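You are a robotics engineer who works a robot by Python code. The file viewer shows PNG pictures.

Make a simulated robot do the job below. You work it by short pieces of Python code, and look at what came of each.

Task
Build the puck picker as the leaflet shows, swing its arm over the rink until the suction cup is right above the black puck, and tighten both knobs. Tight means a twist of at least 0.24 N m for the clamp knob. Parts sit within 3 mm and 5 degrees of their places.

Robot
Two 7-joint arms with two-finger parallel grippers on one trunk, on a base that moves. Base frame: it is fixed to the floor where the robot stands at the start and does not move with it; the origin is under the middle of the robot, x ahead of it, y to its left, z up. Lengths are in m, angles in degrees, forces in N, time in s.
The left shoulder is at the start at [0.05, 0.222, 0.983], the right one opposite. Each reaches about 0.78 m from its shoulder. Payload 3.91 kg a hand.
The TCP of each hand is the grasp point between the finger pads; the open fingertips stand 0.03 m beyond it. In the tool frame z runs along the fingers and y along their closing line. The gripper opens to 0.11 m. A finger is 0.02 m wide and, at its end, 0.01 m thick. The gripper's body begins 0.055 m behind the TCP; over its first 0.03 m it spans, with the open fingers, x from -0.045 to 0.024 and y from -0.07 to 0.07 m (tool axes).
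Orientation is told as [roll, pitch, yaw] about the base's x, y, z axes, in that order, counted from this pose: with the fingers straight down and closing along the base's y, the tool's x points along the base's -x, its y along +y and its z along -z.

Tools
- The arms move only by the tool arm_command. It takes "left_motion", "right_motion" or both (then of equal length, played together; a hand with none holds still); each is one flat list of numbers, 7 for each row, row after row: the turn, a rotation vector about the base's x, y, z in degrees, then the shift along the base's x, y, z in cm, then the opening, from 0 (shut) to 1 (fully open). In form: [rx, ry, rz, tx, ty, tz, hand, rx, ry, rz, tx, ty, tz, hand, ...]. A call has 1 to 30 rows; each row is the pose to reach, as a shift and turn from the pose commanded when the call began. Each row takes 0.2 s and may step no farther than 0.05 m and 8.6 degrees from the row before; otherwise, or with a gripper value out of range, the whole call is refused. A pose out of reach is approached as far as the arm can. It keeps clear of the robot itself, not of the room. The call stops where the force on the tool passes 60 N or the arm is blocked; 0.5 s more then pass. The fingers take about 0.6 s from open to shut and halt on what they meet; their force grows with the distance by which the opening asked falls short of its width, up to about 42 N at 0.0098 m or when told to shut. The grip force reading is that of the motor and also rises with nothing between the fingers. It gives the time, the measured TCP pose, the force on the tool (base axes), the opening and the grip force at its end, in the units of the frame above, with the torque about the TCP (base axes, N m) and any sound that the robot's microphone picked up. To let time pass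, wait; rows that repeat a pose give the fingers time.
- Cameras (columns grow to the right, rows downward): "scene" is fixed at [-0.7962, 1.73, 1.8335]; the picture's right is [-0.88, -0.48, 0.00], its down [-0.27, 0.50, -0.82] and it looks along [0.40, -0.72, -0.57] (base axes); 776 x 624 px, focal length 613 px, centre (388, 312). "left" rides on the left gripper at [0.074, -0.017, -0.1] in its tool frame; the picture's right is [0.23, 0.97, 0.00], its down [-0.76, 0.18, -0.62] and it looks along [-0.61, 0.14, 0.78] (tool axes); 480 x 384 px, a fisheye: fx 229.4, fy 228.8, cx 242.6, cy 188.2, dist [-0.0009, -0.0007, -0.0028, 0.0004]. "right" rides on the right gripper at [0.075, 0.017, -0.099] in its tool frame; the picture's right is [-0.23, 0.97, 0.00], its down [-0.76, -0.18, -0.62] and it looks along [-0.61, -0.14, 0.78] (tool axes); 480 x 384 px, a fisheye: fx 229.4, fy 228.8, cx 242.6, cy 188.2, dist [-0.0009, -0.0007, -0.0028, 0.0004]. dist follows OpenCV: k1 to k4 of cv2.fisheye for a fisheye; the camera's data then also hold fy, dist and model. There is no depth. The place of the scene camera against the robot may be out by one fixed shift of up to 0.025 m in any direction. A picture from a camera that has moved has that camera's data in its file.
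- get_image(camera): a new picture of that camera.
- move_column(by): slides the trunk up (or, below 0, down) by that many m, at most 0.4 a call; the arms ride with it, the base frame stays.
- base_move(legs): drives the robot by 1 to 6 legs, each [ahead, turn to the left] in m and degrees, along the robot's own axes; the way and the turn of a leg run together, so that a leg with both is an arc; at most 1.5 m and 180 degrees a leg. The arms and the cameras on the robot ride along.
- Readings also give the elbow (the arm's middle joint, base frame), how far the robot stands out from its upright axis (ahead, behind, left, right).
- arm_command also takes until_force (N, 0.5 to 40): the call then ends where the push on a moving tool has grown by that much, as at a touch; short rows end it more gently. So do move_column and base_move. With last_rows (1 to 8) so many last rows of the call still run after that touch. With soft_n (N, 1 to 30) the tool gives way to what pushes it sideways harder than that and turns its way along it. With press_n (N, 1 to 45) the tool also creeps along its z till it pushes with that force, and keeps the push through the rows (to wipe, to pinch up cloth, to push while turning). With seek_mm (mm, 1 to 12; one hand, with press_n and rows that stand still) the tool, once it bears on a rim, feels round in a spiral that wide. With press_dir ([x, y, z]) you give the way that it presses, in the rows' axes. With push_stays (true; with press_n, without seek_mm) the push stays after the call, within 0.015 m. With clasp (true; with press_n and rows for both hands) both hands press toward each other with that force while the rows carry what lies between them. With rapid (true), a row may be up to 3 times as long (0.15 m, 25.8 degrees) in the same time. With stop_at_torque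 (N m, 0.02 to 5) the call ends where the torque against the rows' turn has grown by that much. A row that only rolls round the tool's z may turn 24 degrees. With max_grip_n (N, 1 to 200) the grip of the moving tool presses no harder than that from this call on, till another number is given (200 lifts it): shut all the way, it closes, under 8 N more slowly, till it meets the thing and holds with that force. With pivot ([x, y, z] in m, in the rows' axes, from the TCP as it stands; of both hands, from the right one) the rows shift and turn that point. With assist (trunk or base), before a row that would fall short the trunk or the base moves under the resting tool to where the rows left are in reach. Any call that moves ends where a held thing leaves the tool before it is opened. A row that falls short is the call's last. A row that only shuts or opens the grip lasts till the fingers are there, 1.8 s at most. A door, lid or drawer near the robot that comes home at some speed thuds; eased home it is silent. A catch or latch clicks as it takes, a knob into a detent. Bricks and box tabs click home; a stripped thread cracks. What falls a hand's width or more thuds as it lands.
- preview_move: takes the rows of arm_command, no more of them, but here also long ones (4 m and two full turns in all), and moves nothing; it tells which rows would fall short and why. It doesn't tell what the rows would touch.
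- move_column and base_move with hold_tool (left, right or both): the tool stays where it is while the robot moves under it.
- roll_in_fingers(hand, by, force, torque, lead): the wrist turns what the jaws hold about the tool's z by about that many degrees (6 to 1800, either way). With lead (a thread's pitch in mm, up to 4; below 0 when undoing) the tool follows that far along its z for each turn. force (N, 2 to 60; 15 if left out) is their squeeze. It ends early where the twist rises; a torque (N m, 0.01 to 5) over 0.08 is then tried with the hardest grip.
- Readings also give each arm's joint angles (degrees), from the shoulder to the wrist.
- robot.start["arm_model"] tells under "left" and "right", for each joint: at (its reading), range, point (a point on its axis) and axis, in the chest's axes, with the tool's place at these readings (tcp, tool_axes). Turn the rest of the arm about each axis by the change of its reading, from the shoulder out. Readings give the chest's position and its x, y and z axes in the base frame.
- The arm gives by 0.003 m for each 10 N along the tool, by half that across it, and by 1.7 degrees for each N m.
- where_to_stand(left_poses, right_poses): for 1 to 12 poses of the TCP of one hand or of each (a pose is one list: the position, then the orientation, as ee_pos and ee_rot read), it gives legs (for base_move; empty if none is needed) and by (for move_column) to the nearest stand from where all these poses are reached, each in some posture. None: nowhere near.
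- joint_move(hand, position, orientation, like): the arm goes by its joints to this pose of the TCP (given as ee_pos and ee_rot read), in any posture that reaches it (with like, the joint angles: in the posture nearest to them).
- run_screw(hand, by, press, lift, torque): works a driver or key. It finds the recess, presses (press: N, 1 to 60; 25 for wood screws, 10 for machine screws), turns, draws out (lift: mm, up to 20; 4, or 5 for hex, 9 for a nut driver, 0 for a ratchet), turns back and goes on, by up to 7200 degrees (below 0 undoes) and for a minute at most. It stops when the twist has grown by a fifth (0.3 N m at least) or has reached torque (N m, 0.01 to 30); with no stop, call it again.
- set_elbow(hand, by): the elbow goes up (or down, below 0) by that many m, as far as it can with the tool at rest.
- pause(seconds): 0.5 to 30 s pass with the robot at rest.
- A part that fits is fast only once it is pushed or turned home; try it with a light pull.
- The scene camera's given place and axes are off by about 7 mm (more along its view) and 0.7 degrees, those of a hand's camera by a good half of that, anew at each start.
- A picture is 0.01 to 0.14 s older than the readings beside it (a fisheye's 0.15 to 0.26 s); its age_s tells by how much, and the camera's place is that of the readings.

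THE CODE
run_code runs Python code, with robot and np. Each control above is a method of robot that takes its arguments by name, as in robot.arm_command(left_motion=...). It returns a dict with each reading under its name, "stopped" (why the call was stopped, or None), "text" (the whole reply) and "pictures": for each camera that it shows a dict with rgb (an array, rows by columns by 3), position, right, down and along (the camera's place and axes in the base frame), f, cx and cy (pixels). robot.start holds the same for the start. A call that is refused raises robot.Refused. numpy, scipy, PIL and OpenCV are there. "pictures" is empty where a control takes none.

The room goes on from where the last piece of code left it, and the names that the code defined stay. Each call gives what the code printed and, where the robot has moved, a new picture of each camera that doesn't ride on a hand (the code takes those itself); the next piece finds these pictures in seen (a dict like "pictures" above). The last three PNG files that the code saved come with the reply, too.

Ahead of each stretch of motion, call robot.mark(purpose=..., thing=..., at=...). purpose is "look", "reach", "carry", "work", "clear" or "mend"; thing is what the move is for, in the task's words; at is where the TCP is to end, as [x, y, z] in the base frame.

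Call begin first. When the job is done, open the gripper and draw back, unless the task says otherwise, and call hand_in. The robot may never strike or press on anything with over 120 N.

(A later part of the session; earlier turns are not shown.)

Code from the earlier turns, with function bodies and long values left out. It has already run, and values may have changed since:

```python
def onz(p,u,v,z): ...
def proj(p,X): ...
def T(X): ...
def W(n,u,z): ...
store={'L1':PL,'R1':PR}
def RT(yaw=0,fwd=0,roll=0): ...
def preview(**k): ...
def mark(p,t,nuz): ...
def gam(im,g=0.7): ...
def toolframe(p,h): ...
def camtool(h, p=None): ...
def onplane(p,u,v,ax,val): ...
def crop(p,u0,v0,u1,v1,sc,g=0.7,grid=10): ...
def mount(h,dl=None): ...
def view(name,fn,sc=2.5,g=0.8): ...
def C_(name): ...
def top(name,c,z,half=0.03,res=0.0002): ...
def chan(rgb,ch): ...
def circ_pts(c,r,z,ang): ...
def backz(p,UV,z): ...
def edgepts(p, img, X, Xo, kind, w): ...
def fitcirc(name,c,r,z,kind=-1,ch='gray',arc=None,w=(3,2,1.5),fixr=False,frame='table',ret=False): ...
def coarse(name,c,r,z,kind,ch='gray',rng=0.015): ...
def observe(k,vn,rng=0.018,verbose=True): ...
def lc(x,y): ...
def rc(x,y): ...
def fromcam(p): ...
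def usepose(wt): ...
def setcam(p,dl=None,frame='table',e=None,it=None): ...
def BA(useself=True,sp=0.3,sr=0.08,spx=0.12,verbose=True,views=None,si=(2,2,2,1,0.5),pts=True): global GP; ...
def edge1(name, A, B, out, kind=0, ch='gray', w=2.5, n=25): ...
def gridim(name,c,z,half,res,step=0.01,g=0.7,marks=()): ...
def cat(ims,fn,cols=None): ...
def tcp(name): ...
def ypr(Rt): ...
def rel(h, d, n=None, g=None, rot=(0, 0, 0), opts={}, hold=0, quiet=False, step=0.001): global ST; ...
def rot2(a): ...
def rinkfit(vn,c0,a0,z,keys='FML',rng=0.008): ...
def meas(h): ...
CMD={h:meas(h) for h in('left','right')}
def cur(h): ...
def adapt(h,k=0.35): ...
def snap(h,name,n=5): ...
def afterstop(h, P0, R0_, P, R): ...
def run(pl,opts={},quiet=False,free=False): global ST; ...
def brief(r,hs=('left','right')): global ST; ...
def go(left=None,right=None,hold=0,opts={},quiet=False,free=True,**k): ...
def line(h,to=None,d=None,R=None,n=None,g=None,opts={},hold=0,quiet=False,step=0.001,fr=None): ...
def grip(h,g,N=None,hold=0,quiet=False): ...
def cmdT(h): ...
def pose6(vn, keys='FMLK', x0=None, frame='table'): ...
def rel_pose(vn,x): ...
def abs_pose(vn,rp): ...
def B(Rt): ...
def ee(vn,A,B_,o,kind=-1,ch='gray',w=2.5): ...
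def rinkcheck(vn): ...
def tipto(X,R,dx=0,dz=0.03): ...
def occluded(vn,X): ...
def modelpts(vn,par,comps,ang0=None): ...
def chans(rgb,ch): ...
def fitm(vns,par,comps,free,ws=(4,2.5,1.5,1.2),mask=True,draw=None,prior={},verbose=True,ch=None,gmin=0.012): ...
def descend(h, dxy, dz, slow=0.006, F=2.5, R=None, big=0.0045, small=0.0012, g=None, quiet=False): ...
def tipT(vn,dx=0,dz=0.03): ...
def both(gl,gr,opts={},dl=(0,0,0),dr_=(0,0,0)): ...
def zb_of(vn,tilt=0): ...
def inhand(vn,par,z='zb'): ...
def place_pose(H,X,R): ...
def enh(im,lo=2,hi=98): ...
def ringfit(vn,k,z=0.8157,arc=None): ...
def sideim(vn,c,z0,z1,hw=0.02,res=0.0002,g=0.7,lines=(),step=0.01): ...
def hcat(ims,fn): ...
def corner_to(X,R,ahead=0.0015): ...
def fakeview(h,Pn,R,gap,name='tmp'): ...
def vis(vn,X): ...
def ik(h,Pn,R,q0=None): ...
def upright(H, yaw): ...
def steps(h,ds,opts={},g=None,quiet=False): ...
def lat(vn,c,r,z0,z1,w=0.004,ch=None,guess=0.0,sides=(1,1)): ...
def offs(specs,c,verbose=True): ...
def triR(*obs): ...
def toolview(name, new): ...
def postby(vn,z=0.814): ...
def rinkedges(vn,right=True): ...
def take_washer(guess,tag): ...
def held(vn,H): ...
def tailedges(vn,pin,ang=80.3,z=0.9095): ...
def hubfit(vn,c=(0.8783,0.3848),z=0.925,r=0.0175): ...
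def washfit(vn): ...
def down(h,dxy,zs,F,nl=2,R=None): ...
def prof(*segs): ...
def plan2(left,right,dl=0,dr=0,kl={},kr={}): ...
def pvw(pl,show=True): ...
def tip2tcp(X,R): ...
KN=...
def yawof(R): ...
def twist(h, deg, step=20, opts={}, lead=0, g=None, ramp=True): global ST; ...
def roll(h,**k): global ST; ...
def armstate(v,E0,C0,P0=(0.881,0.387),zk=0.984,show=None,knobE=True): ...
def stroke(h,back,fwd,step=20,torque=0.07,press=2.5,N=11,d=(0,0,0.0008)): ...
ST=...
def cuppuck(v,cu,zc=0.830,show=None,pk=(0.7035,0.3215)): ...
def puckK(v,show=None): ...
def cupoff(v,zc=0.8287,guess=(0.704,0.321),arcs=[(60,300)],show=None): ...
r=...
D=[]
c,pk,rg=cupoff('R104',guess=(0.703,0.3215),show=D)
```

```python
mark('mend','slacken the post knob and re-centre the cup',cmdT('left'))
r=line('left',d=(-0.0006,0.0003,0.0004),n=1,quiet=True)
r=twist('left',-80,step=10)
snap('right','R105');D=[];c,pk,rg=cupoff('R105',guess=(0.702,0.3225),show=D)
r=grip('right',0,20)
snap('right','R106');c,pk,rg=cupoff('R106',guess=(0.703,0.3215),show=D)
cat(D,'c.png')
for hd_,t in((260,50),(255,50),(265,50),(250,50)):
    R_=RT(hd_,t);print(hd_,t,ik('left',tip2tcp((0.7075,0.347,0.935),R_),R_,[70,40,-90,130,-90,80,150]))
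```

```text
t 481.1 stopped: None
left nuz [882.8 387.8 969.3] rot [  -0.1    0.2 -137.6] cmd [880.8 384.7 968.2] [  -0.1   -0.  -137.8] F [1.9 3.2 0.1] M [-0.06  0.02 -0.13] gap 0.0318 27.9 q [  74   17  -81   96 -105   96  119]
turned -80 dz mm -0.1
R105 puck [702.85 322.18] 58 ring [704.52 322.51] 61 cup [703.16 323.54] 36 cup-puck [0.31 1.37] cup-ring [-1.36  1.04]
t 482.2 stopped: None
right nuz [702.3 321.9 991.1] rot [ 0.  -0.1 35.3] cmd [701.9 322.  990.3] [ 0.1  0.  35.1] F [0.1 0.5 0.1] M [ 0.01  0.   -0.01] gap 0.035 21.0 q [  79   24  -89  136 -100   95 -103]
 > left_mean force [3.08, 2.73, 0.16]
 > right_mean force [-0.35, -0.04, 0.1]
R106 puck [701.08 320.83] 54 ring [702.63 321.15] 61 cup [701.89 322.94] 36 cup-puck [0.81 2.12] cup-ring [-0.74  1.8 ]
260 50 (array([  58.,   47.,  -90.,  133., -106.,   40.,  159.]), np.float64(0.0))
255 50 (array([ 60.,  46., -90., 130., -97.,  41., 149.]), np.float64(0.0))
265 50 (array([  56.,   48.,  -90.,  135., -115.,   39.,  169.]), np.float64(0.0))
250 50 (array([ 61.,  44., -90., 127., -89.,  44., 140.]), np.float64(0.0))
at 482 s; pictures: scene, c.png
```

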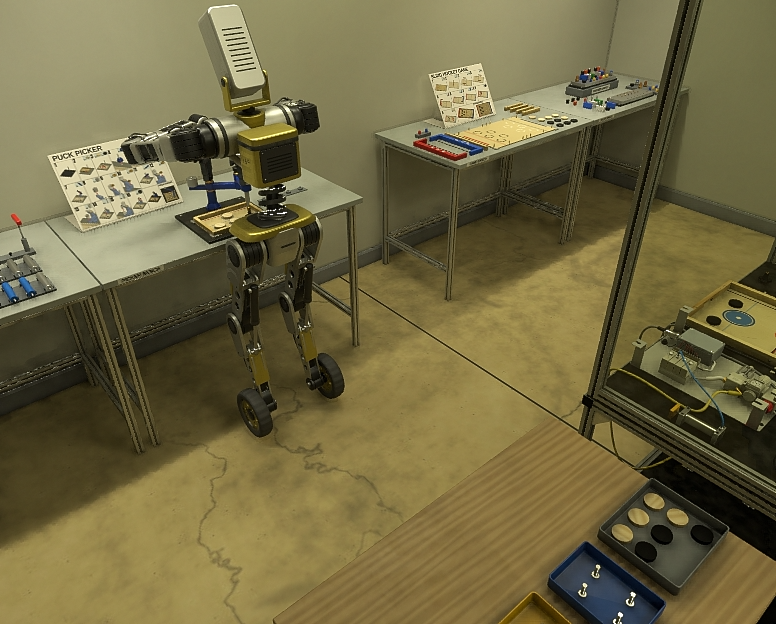

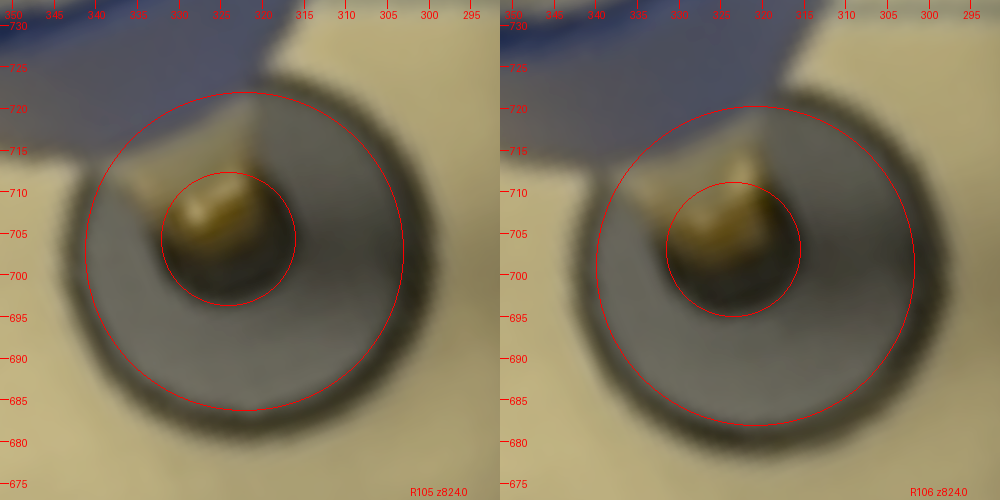

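```python
mark('work','tighten the knob on the post',cmdT('left'))
r=twist('left',112,step=4,opts=dict(stop_at_torque=0.55,max_grip_n=38))
print('right F',T(np.array(r['right_force'])))
snap('right','R107');snap('left','L96');D=[];c,pk,rg=cupoff('R107',guess=(0.703,0.3225),show=D)
e1=np.array([0.97,-0.242]);e2=np.array([0.242,0.97]);print('along',(c-pk)@e1*1000,'across',(c-pk)@e2*1000)
cat(D+[gridim('L96',(0.703,0.3215),0.824,0.03,0.00012,0.005)],'c.png')
```

```text
t 488.5 stopped: None
left nuz [881.4 384.7 967.9] rot [  0.    0.4 111.2] cmd [880.8 384.7 968.2] [  0.1  -0.  110.2] F [ 2.1 -5.4  0.5] M [ 0.07 -0.04  0.46] gap 0.0315 41.5 q [  80   18  -88   96 -100   90   10]
turned 112 dz mm -1.4
right F [-3.0163  1.2254 -0.1   ]
R107 puck [702.13 321.43] 52 ring [703.66 321.96] 61 cup [701.87 323.5 ] 36 cup-puck [-0.26  2.07] cup-ring [-1.79  1.54]
along -0.7527886845263063 across 1.9440039657825474
at 488 s; pictures: scene, c.png
```

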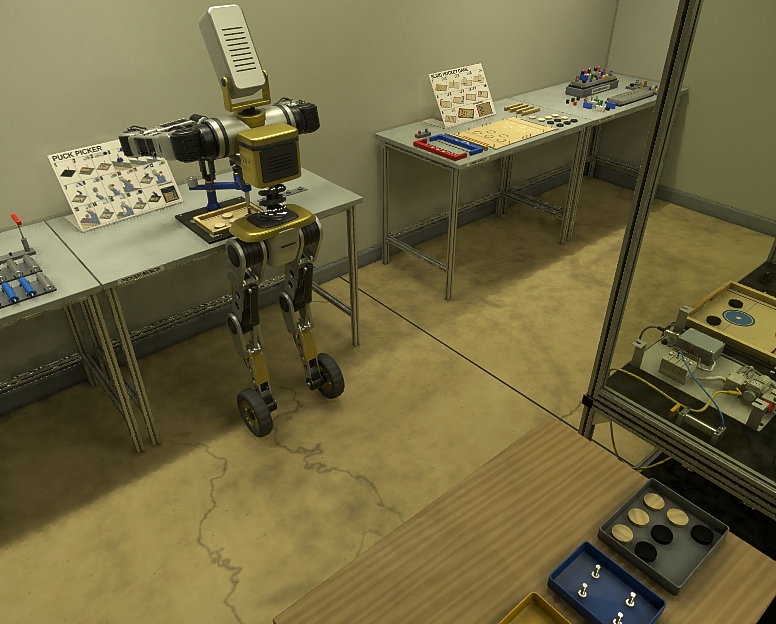

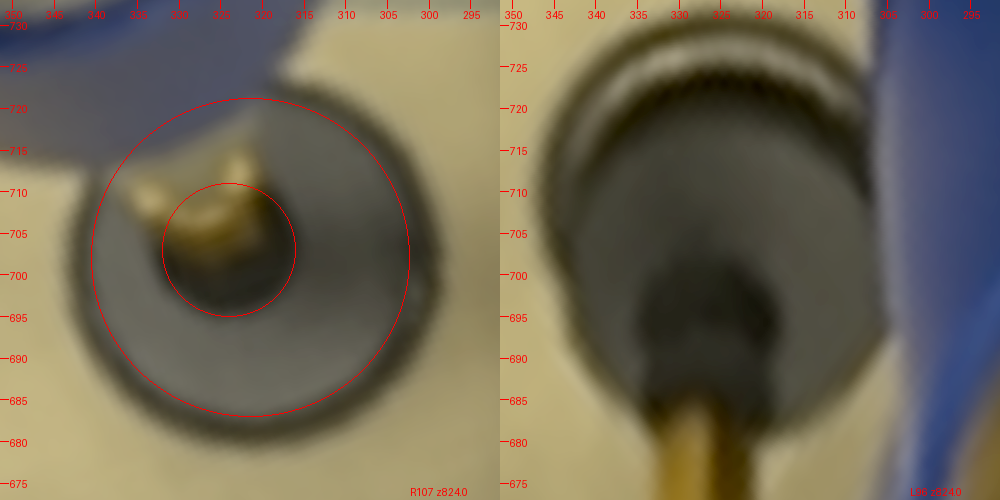

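```python
mark('clear','knob on the post',(0.881,0.386,1.03))
r=grip('left',0.40,quiet=True)
r=grip('right',0.43)
snap('right','R108');snap('left','L97');D=[];c,pk,rg=cupoff('R108',guess=(0.702,0.3235),show=D);print('along',(c-pk)@e1*1000,'across',(c-pk)@e2*1000)
def cup2(v,pk0,cu0,zc=0.829):
    p=C_(v)
    o=fitm(v,dict(n=pk0[0],u=pk0[1],r=0.0195,zt=0.8235),[('far','r','zt')],['n','u'],ws=(3,2,1.5),mask=False,verbose=False)
    c=fitcirc(v,cu0,0.008,zc,1,'gray',arc=[(100,260)],w=(3,2,1.5),fixr=True);return np.array([o['n'],o['u']]),c['c']
print(cup2('L97',(0.700,0.324),(0.699,0.326)),C_('L97')['position'])
e=fitm('L97',dict(n=0.814,u=0.294,r=0.0165,rh=0.0054,zt=0.984,zb=0.9705),KN,['n','u'],ws=(6,3,2,1.5),draw=D)
cat(D+[gridim('L97',(0.703,0.3215),0.824,0.03,0.00012,0.005)],'c.png');view('L97','a.png')
```

```text
t 490.2 stopped: None
right nuz [702.3 321.8 991.1] rot [ 0.1  0.  35.3] cmd [701.9 322.  990.3] [ 0.1  0.  35.1] F [ 0.3  0.6 -0.8] M [-0.02  0.05  0.04] gap 0.0471 0.1 q [  79   24  -89  136 -100   95 -103]
 > left_mean force [-0.19, -0.07, -0.05]
 > right_mean force [-0.3, -0.26, -0.19]
R108 puck [701.57 320.61] 59 ring [703.2  320.93] 61 cup [701.65 321.82] 36 cup-puck [0.07 1.22] cup-ring [-1.55  0.89]
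along -0.22282756627289677 across 1.197509085223982
(array([0.6999, 0.3197]), array([0.702 , 0.3214])) [0.9215 0.3238 1.0667]
['L97'] {'n': 811.75, 'u': 294.42} med 0.4 n 112
at 490 s; pictures: scene, c.png, a.png
```

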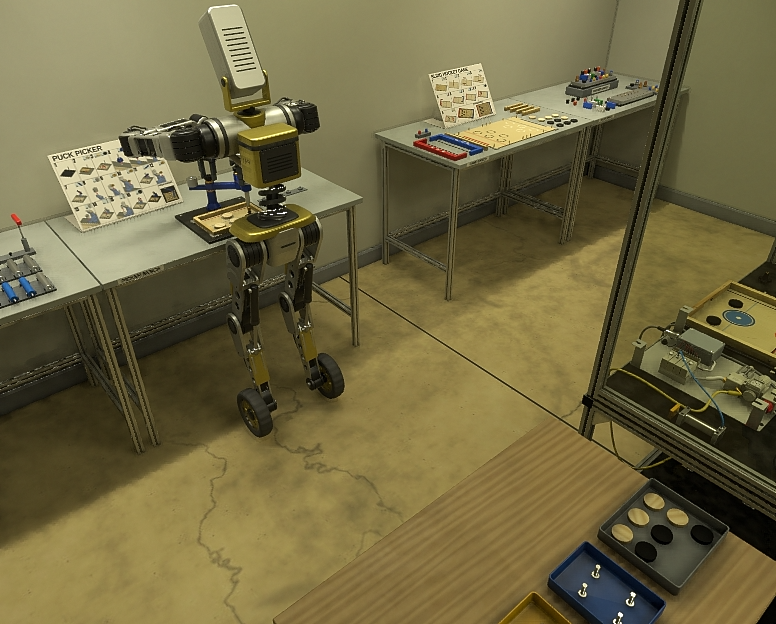

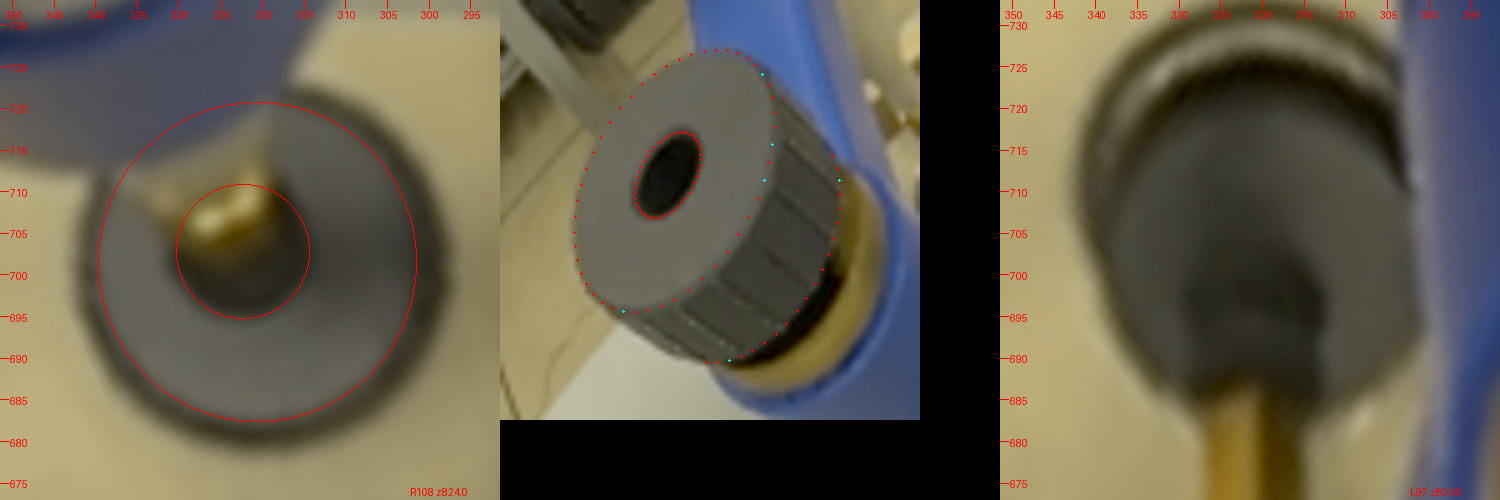

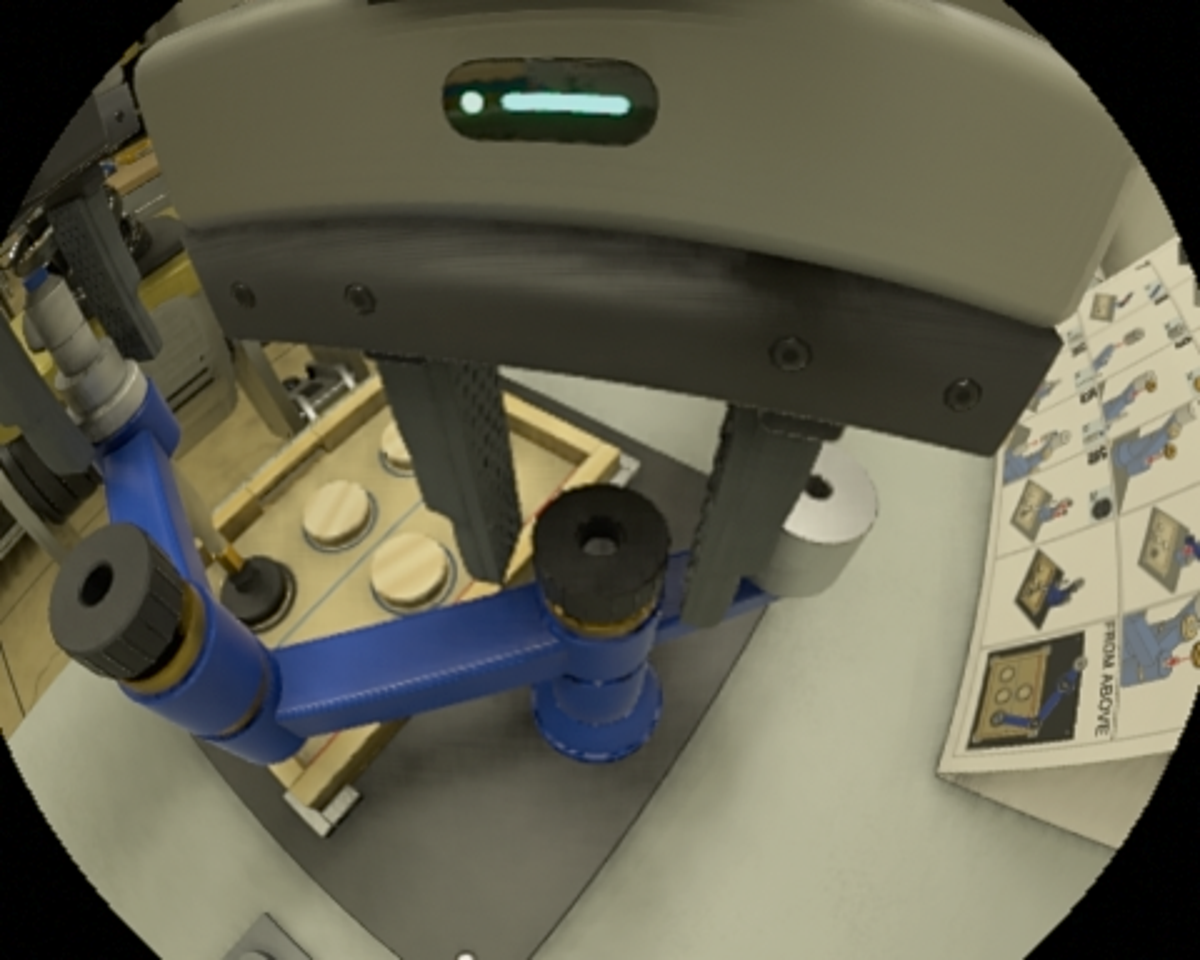

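```python
C0=np.array([0.7025,0.3225]);E0=np.array([0.8135,0.2942]);d78=np.array([np.cos(np.radians(78)),np.sin(np.radians(78))])
Rst=RT(258,50);tipW=[*(C0+0.036*d78),0.936];A=tip2tcp(tipW,Rst)
cl=cmdT('left');cr=cmdT('right')
wl=[((cl[0],cl[1],1.0),RT(110),0.40),((0.875,0.41,1.025),RT(128,2),0.3),((0.825,0.485,1.03),RT(190,15),0),((0.755,0.475,1.0),RT(240,38),0),(tip2tcp([*(C0+0.075*d78),0.945],Rst),Rst,0),(A,Rst,0)]
wr=[((cr[0],cr[1],1.045),RT(35),0.43),((cr[0]+0.006,cr[1]-0.012,1.075),RT(28),0.43),((0.755,0.27,1.075),RT(-45),0.43),((0.805,0.288,1.06),RT(-112),0.43),((*E0,1.025),RT(-125),0.43)]
pl=plan2(wl,wr,dr=1,kl=dict(wmax=8.2),kr=dict(wmax=8.2))
ok=pvw(pl)
# clearance between the two hands along the way
def handpts(P,R):
    g=[[x,y,z] for x in(-0.045,0.024) for y in(-0.068,0,0.068) for z in(-0.055,-0.13)]+[[x,y,z] for x in(0.06,0.095) for y in(-0.035,0.035) for z in(-0.08,-0.125)]+[[0,y,z] for y in(-0.035,0.035) for z in(0.03,0,-0.03)]+[[0.05*np.cos(a),0.05*np.sin(a),z] for a in np.arange(8)*np.pi/4 for z in(-0.16,-0.2,-0.24)]
    return P+np.array(g)@R.T
from scipy.spatial.distance import cdist
print([int(cdist(handpts(pl['left'][0][i],pl['left'][1][i]),handpts(pl['right'][0][i],pl['right'][1][i])).min()*1000) for i in range(len(pl['left'][0]))])
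Af=tip2tcp([*(C0+0.025*d78),0.936],Rst);print([int(cdist(handpts(W(*Af),Rst),handpts(W(*E0,0.999),RT(y))).min()*1000) for y in range(-125,-265,-15)])
```

```text
preview 25 rows: every row is in reach
[[ 881  385  979  702  322  990]
 [ 880  388  998  702  322 1001]
 [ 878  397 1012  702  321 1026]
 [ 875  408 1022  705  316 1058]
 [ 870  418 1025  710  308 1074]
 [ 863  427 1026  716  303 1075]
 [ 857  437 1027  721  299 1075]
 [ 851  446 1027  726  295 1075]
 [ 845  456 1028  731  290 1075]
 [ 838  465 1029  736  286 1075]
 [ 832  474 1029  741  282 1075]
 [ 825  482 1029  746  278 1075]
 [ 816  484 1026  751  273 1075]
 [ 806  482 1022  757  271 1074]
 [ 796  481 1017  762  273 1073]
 [ 786  479 1013  768  275 1071]
 [ 775  478 1009  774  277 1069]
 [ 765  476 1004  780  279 1067]
 [ 755  471  998  786  281 1066]
 [ 743  454  987  792  283 1064]
 [ 732  433  974  798  285 1062]
 [ 721  408  963  804  288 1058]
 [ 716  388  957  809  291 1043]
 [ 715  380  955  812  293 1030]
 [ 715  380  955  813  294 1025]]
[67, 67, 74, 87, 78, 66, 59, 57, 62, 72, 85, 85, 86, 89, 93, 98, 91, 90, 95, 105, 104, 92, 74, 66, 62]
[34, 30, 38, 40, 29, 32, 45, 49, 45, 47]
at 490 s; pictures: scene
```

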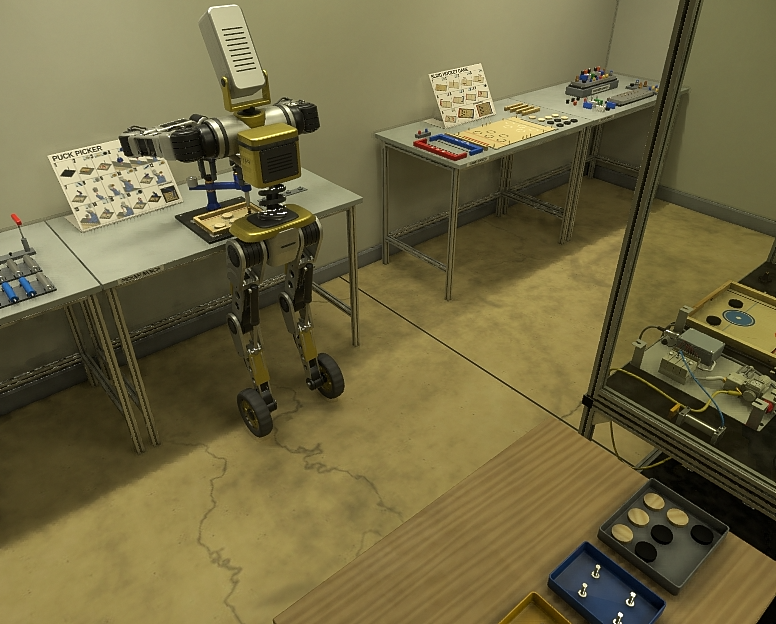

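```python
Rst=RT(258,54);A=tip2tcp([*(C0+0.036*d78),0.936],Rst)
wl=[((cl[0],cl[1],1.0),RT(110),0.40),((0.875,0.41,1.025),RT(128,2),0.3),((0.825,0.485,1.03),RT(190,15),0),((0.755,0.475,1.0),RT(240,40),0),(tip2tcp([*(C0+0.075*d78),0.945],Rst),Rst,0),(A,Rst,0)]
pl=plan2(wl,wr,dr=1,kl=dict(wmax=8.2),kr=dict(wmax=8.2))
if pvw(pl,False):
    mark('reach','elbow knob, with the forearm backed up',(*E0,0.999))
    run(pl,opts=dict(max_grip_n=12),free=True)
    snap('right','R109');snap('left','L98');view('R109','a.png');view('L98','b.png');print(tipT('R109'),tipT('L98'))
    D=[];ek=fitm('R109',dict(n=E0[0],u=E0[1],r=0.0165,rh=0.0054,zt=0.984,zb=0.9705),KN,['n','u','r'],ws=(5,3,2,1.5),draw=D)
    cat(D+[gridim('R109',(0.703,0.3215),0.824,0.03,0.00012,0.005),gridim('R109',(0.705,0.34),0.944,0.04,0.00016,0.005),gridim('L98',(0.703,0.3215),0.824,0.03,0.00012,0.005)],'c.png')
```

```text
preview 25 rows: every row is in reach
t 495.7 stopped: None
left nuz [716.5 383.1 953.8] rot [  -0.6  -53.7 -101.7] cmd [715.5 382.  953.7] [  -0.2  -53.9 -101.9] F [-1.3  0.3 -0.5] M [-0.02  0.02 -0.01] gap 0.0001 4.8 q [ 52  51 -84 130 -94  40 143]
right nuz [ 813.5  293.9 1025.2] rot [   0.2    0.2 -124.8] cmd [ 813.5  294.1 1025.1] [   0.1    0.1 -124.9] F [-0.4 -0.5  0.4] M [ 0.02  0.01 -0.01] gap 0.0471 0.1 q [ 89  32 -88 120 -90  91  32]
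[0.8133 0.2927 0.9958] [0.7121 0.3582 0.9346]
['R109'] {'n': 811.99, 'u': 292.88, 'r': 16.4} med 0.38 n 113
at 496 s; pictures: scene, a.png, b.png, c.png
```

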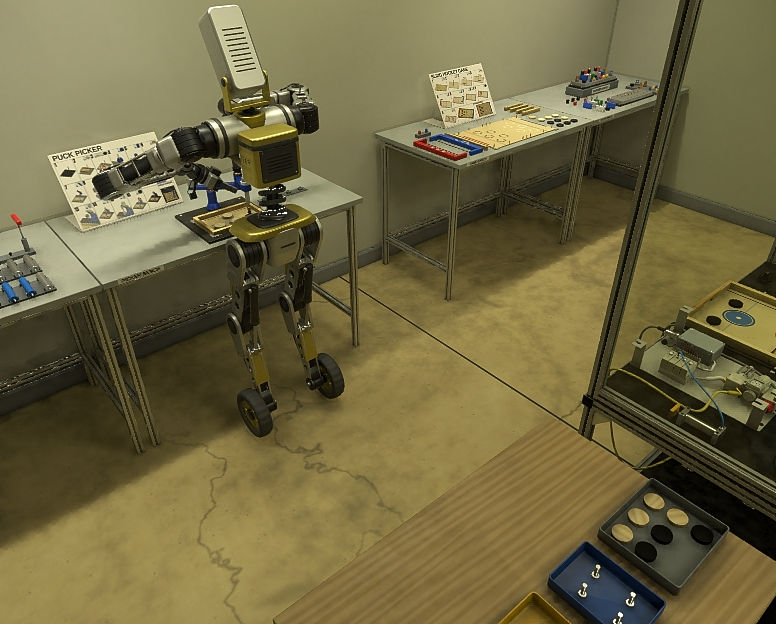

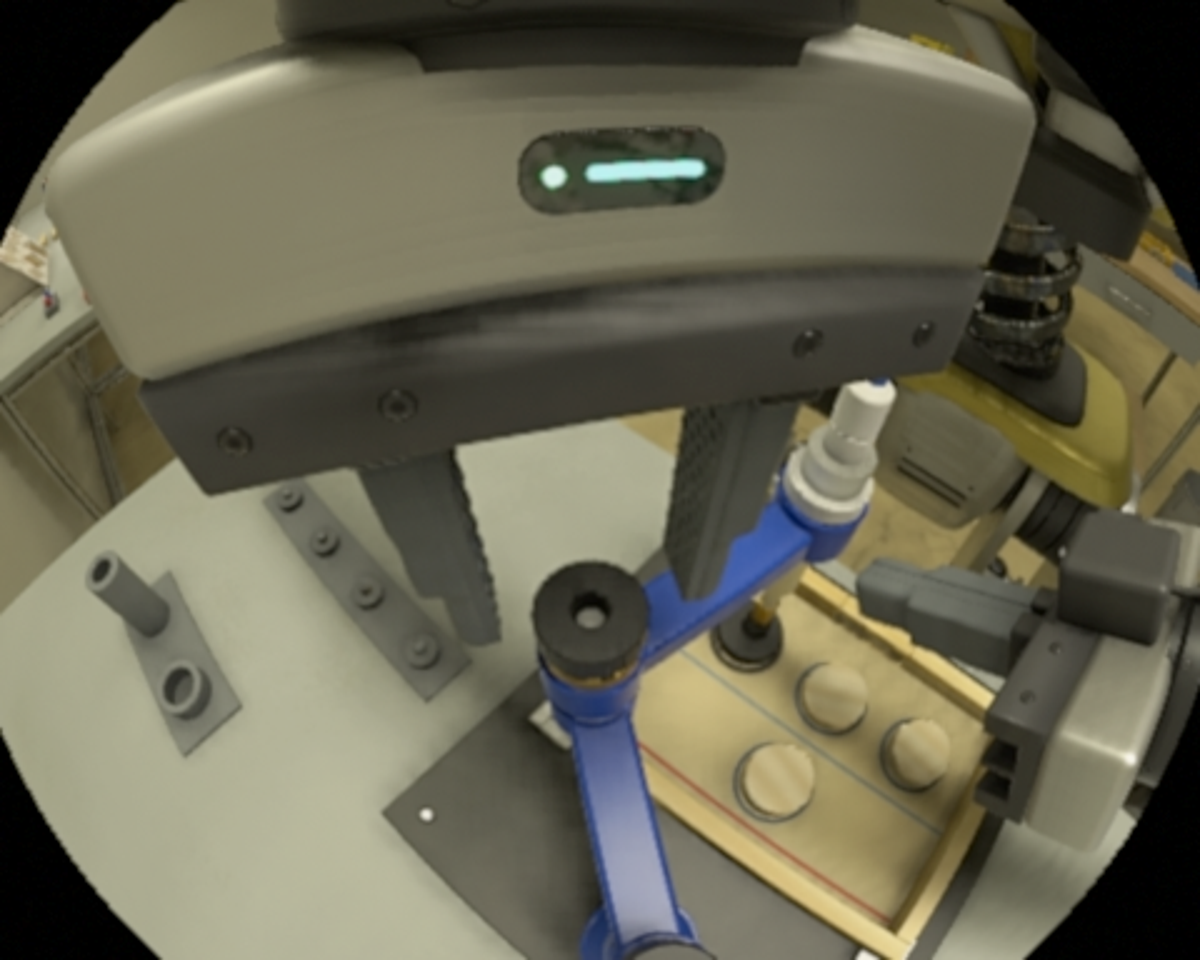

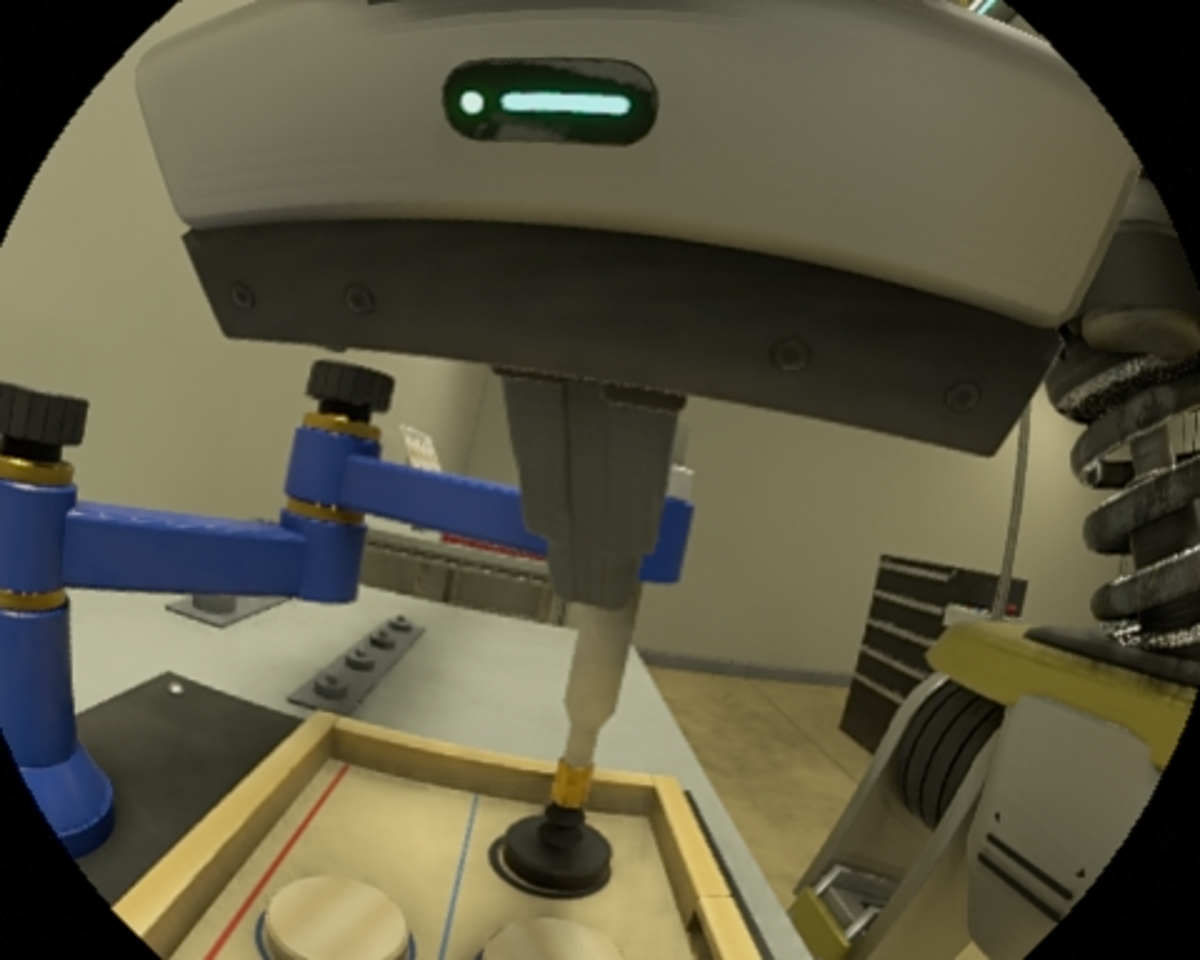

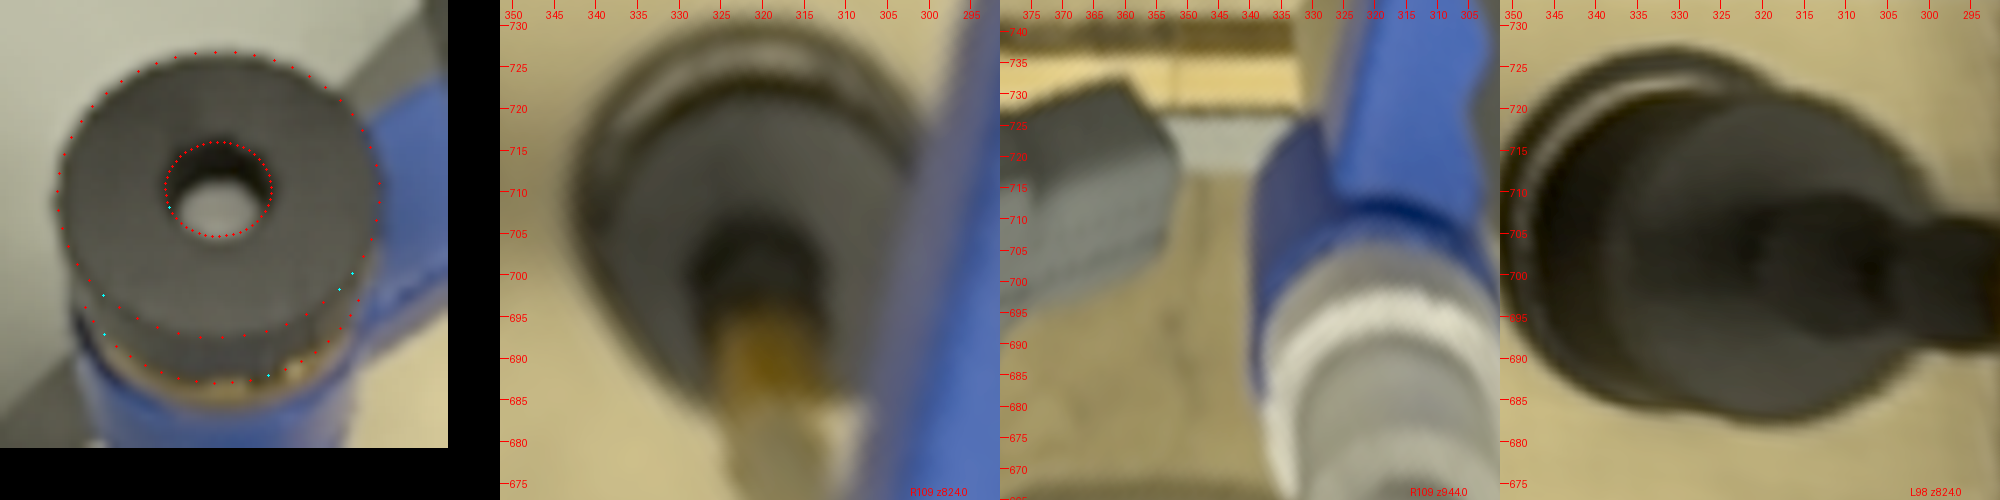

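```python
cl=cmdT('left');cr=cmdT('right');n=8
fr=np.cumsum([1,1.3,1.3,1.3,1.3,1,0.7,0.5]);fr/=fr[-1];fx=np.minimum(1,np.arange(1,n+1)/3)
pl={'left':(np.array([W(*(cl+np.array([*(-0.0135*d78),0.001])*f)) for f in fr]),np.array([CMD['left'][1]]*n),np.zeros(n)),
    'right':(np.array([W(cr[0]-0.0013*a,cr[1]+0.0002*a,cr[2]-0.0253*f) for f,a in zip(fr,fx)]),np.array([CMD['right'][1]]*n),np.full(n,0.43))}
r=run(pl,dict(until_force=4))
snap('right','R110');snap('left','L99');view('R110','a.png');print(tipT('R110'),tipT('L99'))
D=[];ek=fitm('R110',dict(ek),KN,['n','u','r'],ws=(5,3,2,1.5),draw=D)
cat(D+[gridim('R110',(0.703,0.3215),0.824,0.03,0.00012,0.005),gridim('R110',(0.705,0.34),0.944,0.03,0.00012,0.005),gridim('L99',(0.703,0.3215),0.824,0.03,0.00012,0.005)],'c.png')
```

```text
t 497.5 stopped: None
left nuz [712.4 369.5 954.7] rot [  -0.6  -53.7 -101.7] cmd [712.7 368.8 954.7] [  -0.2  -53.9 -101.9] F [-0.9  1.  -0.8] M [ 0.   -0.01 -0.01] gap 0.0001 4.7 q [ 52  48 -84 131 -97  40 147]
right nuz [ 812.8  293.8 1001.2] rot [   0.2    0.2 -124.7] cmd [812.2 294.3 999.8] [   0.1    0.1 -124.9] F [-0.8 -1.1  0.3] M [-0.02  0.02  0.  ] gap 0.0471 0.1 q [ 86  32 -91 120 -94  89  32]
[0.8114 0.2921 0.9717] [0.709  0.3471 0.9364]
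['R110'] {'n': 811.35, 'u': 291.91, 'r': 16.63} med 0.33 n 107
at 498 s; pictures: scene, a.png, c.png
```

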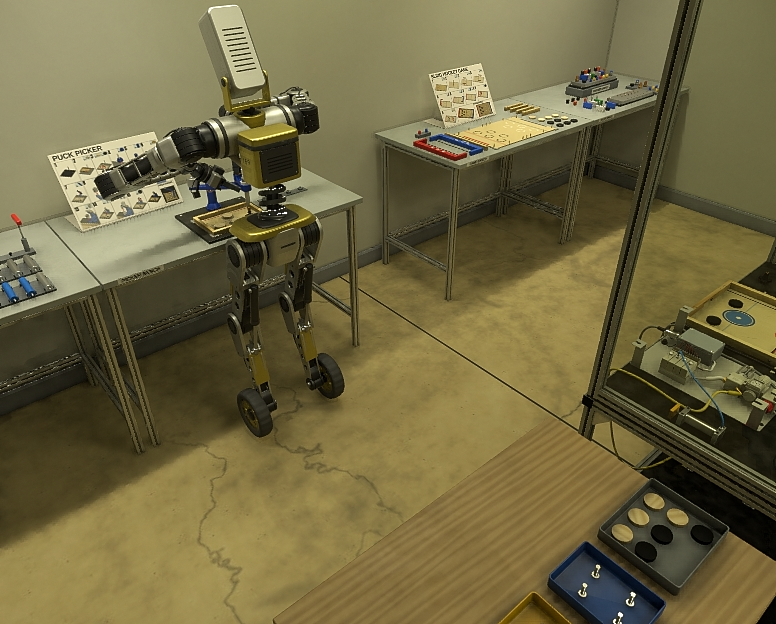

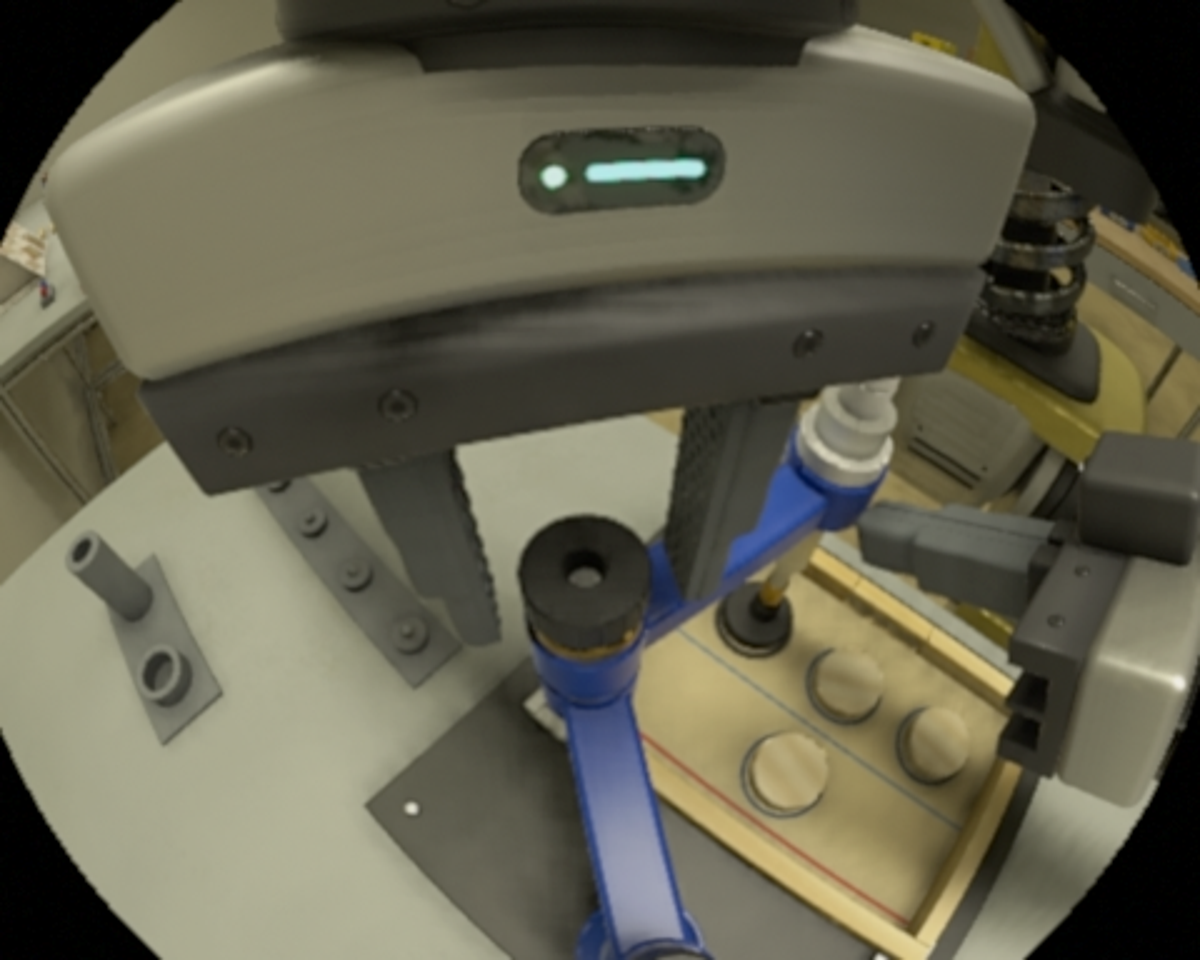

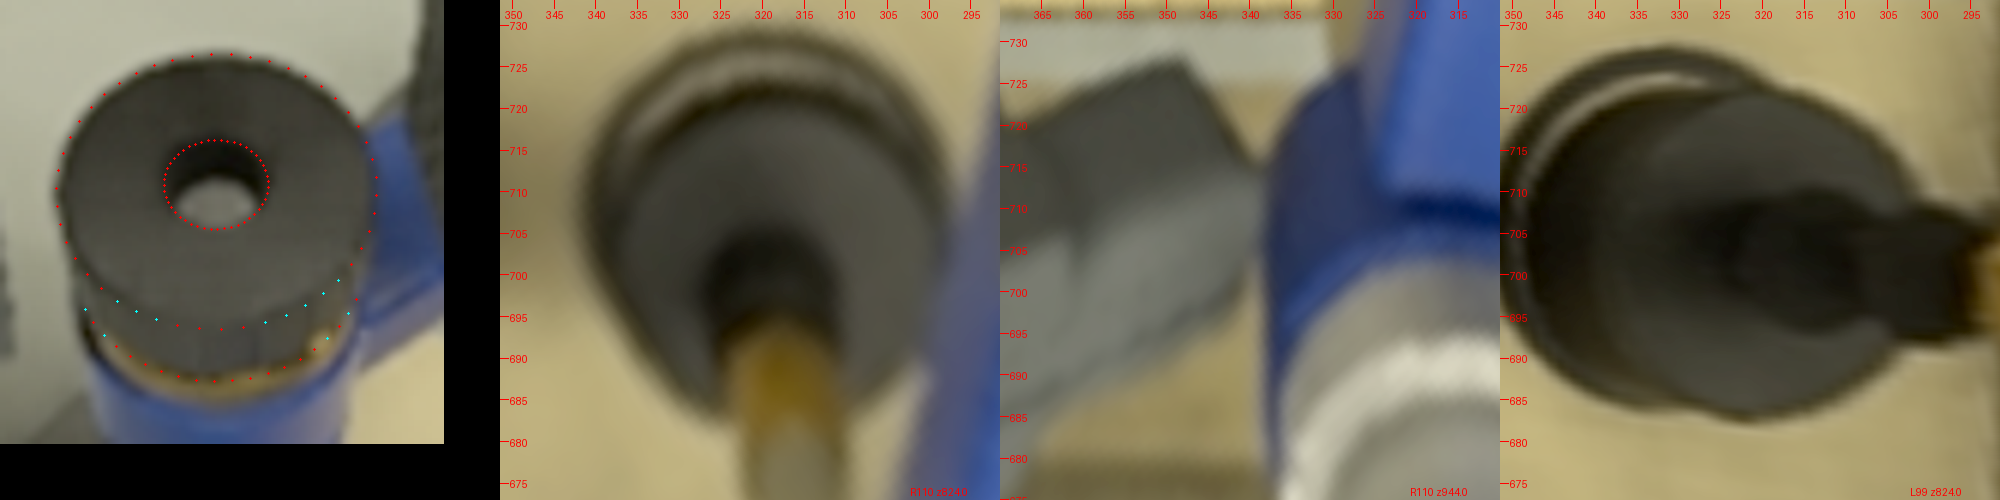

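```python
def latoff(v,zc=0.829,show=None):
    p=C_(v);cam=p['position']
    o=None
    for g in((0.702,0.3195),):
        a=fitcirc(v,g,0.0195,0.824,-1,'gray',arc=[(120,240)],w=(4,2,1.5),fixr=True)
        o=fitm(v,dict(n=a['c'][0],u=a['c'][1],r=0.0196,zt=0.824),[('full','r','zt')],['n','u'],ws=(1.5,1.2),mask=False,verbose=False)
    k=np.array([o['n'],o['u']]);c=fitcirc(v,k,0.008,zc,1,'gray',arc=[(85,275)],w=(3,2,1.5),fixr=True)
    d=k-cam[:2];d/=np.linalg.norm(d);ex=np.array([d[1],-d[0]]);off=c['c']-k
    print(v,'puck',(k*1000).round(2),'cup',(c['c']*1000).round(2),c['n'],'/',c['N'],'lateral %.2f depth %.2f'%(off@ex*1000,off@d*1000),ex.round(2))
    if show is not None: show.append(gridim(v,k,0.824,0.03,0.00012,0.005,g=0.55,marks=[(*k,0.0196),(*onz(p,*proj(p,[*c['c'],zc])[0],0.824)[:2],0.008)]))
    return ex,off@ex,d,off@d,np.linalg.norm(k-cam[:2])/(cam[2]-0.824)
def both(vs,show=None):
    A=[];b=[]
    for v in vs:
        ex,l,d,dp,tn=latoff(v,show=show);A+=[[*ex,0],[*(d*0.4),tn*0.4]];b+=[l,dp*0.4]
    x=np.linalg.lstsq(np.array(A),np.array(b),rcond=None)[0]*1000;print('cup-puck',x[:2].round(2),'along %.2f across %.2f'%(x[:2]@e1,x[:2]@e2),'cup rim above puck %.1f'%(5+x[2]));return x
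both(['R109','L98']);D=[];both(['R110','L99'],D)
mark('work','forearm end, backed up for tightening',cmdT('left')-[*(0.004*d78),0])
r=line('left',d=(*(-0.0038*d78),0),n=4,opts=dict(until_force=4))
snap('right','R111');snap('left','L100');x=both(['R111','L100'],D)
cat(D,'c.png');gridim('R111',(0.705,0.34),0.944,0.03,0.00012,0.005).save('b.png')
```

```text
R109 puck [701.52 319.93] cup [702.41 320.93] 48 / 48 lateral 0.86 depth -1.02 [-0.14  0.99]
L98 puck [701.28 319.46] cup [702.66 322.19] 29 / 48 lateral -0.96 depth -2.90 [-0.99  0.15]
cup-puck [1.02 1.03] along 0.74 across 1.25 cup rim above puck 4.0
R110 puck [700.36 318.21] cup [701.06 319.46] 48 / 48 lateral 1.12 depth -0.88 [-0.15  0.99]
L99 puck [701.82 320.88] cup [703.08 324.01] 24 / 48 lateral -0.82 depth -3.27 [-0.99  0.14]
cup-puck [0.88 1.29] along 0.54 across 1.47 cup rim above puck 3.9
t 498.7 stopped: None
left nuz [711.  367.6 954.9] rot [  -0.6  -53.7 -101.7] cmd [712.  365.1 954.7] [  -0.2  -53.9 -101.9] F [ 0.9  0.9 -0.6] M [-0.    0.01  0.01] gap 0.0001 4.3 q [ 52  48 -84 131 -98  40 148]
R111 puck [699.42 318.14] cup [699.69 316.87] 41 / 48 lateral -1.30 depth -0.08 [-0.15  0.99]
L100 puck [702.38 316.59] cup [702.82 318.67] 23 / 48 lateral -0.18 depth -2.12 [-0.99  0.13]
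cup-puck [-0.13 -1.31] along 0.20 across -1.30 cup rim above puck 2.7
at 499 s; pictures: scene, c.png, b.png
```

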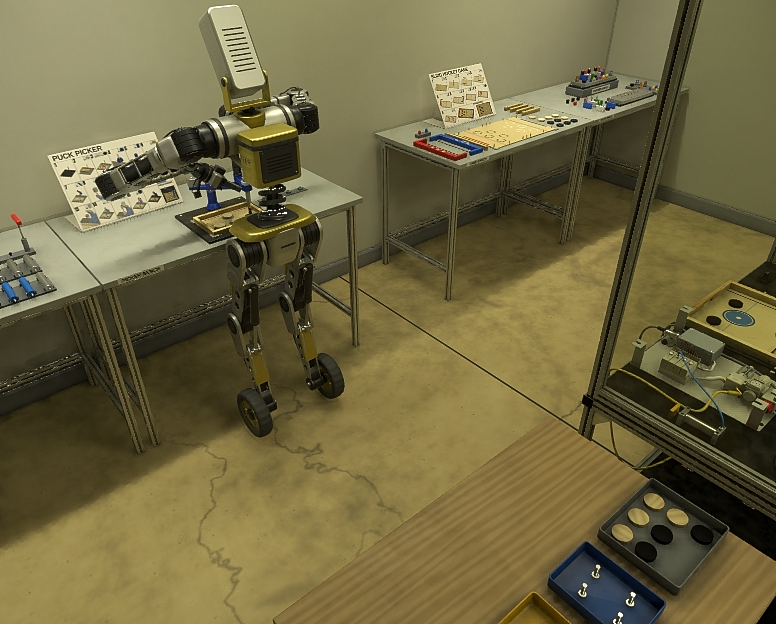

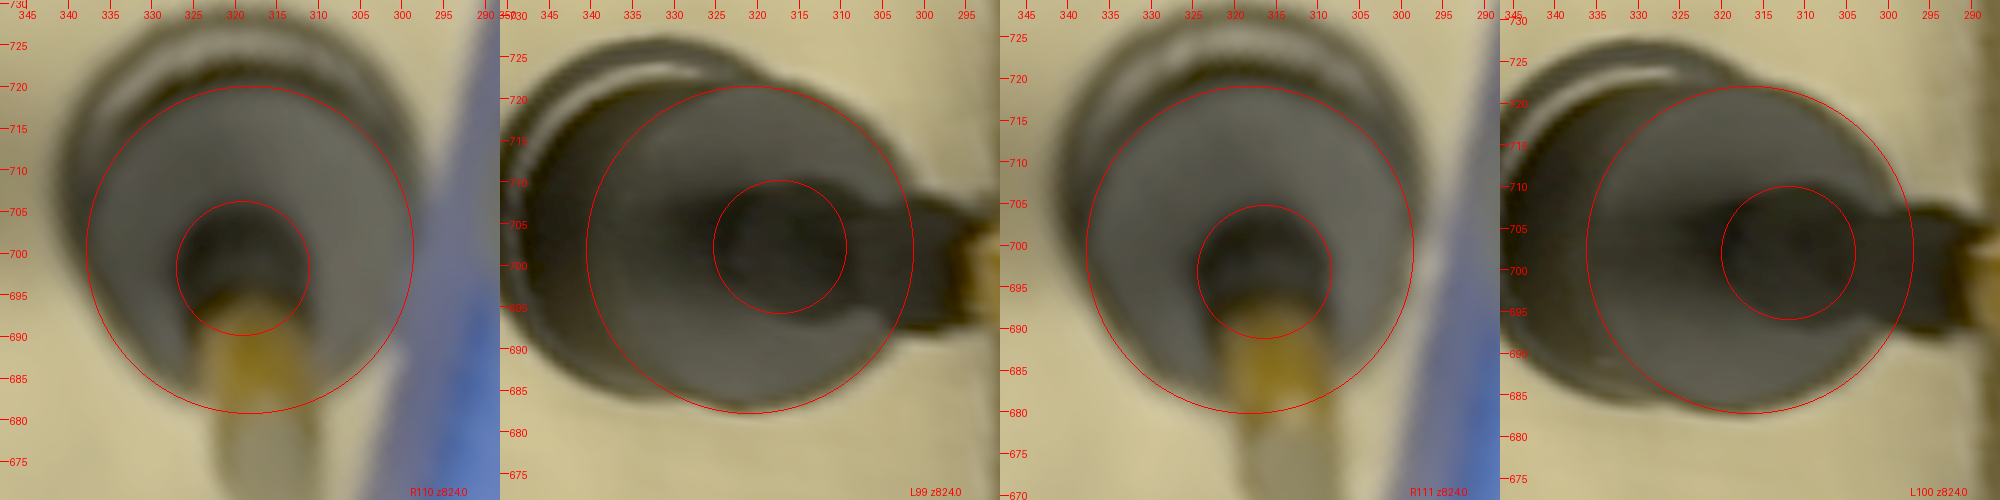

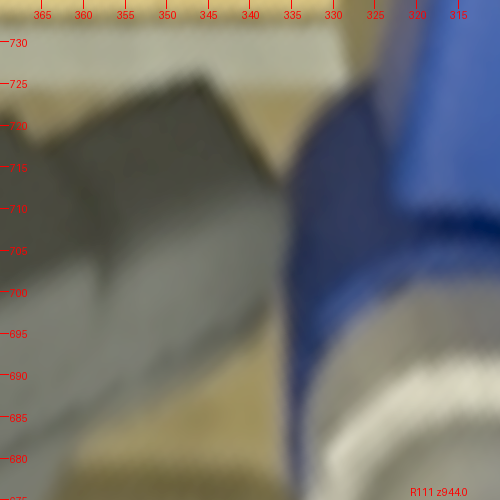

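```python
mark('work','tighten the knob on the elbow',cmdT('right'))
r=grip('right',0,35)
if np.linalg.norm(r['right_force'])<6 and r['right_finger_force']>25:
    r=twist('right',130,step=4.4,opts=dict(stop_at_torque=0.38),ramp=False)
    print([l for l in r['text'].split('\n') if not l.startswith(('left_','right_','chest','stands'))],'left F',T(np.array(r['left_force'])))
snap('right','R112');snap('left','L101');view('R112','a.png');view('L101','b.png');D=[]
try: x=both(['R112','L101'],D);cat(D,'c.png')
except Exception as ex_: print(ex_)
```

```text
t 499.5 stopped: None
right nuz [ 812.9  294.2 1001.2] rot [   0.2    0.2 -124.7] cmd [812.2 294.3 999.8] [   0.1    0.1 -124.9] F [ 0.4  0.4 -0.6] M [ 0.   -0.01 -0.04] gap 0.0319 31.8 q [ 86  32 -91 120 -94  89  32]
 > left_mean force [0.2, 0.3, 0.17]
 > right_mean force [0.18, -0.19, 0.2]
t 507.0 stopped: stopped in row 27 (right hand): the torque grew by the amount asked; the commanded pose is now the measured one
right nuz [ 812.6  293.6 1000.9] rot [  0.   -0.1 123.9] cmd [812.2 294.3 999.8] [ -0.1   0.  123.9] F [ 0.6 -0.7 -0.6] M [ 0.    0.   -0.16] gap 0.0318 31.9 q [ 84  32 -88 120 -95  92 143]
turned 111.2 dz mm -0.3
['time_s: 507.0', "right joints allow a turn about the tool's z of: [30.0, -310.0]", 'trunk travel left (down, up): [-0.451, 0.031]', 'robot x, y, heading: [0.5676, 0.1866, -20.6]', 'stopped in row 27 (right hand): the torque grew by the amount asked; the commanded pose is now the measured one'] left F [ 0.0914 -0.8195 -1.1   ]
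R112 puck [705.57 322.57] cup [704.49 322.02] 19 / 48 lateral -1.07 depth 0.57 [0.58 0.82]
L101 puck [702.37 317.83] cup [701.65 319.11] 25 / 48 lateral 0.87 depth -1.18 [-0.99  0.13]
cup-puck [-1.07 -0.43] along -0.93 across -0.68 cup rim above puck 3.9
at 507 s; pictures: scene, a.png, b.png, c.png
```

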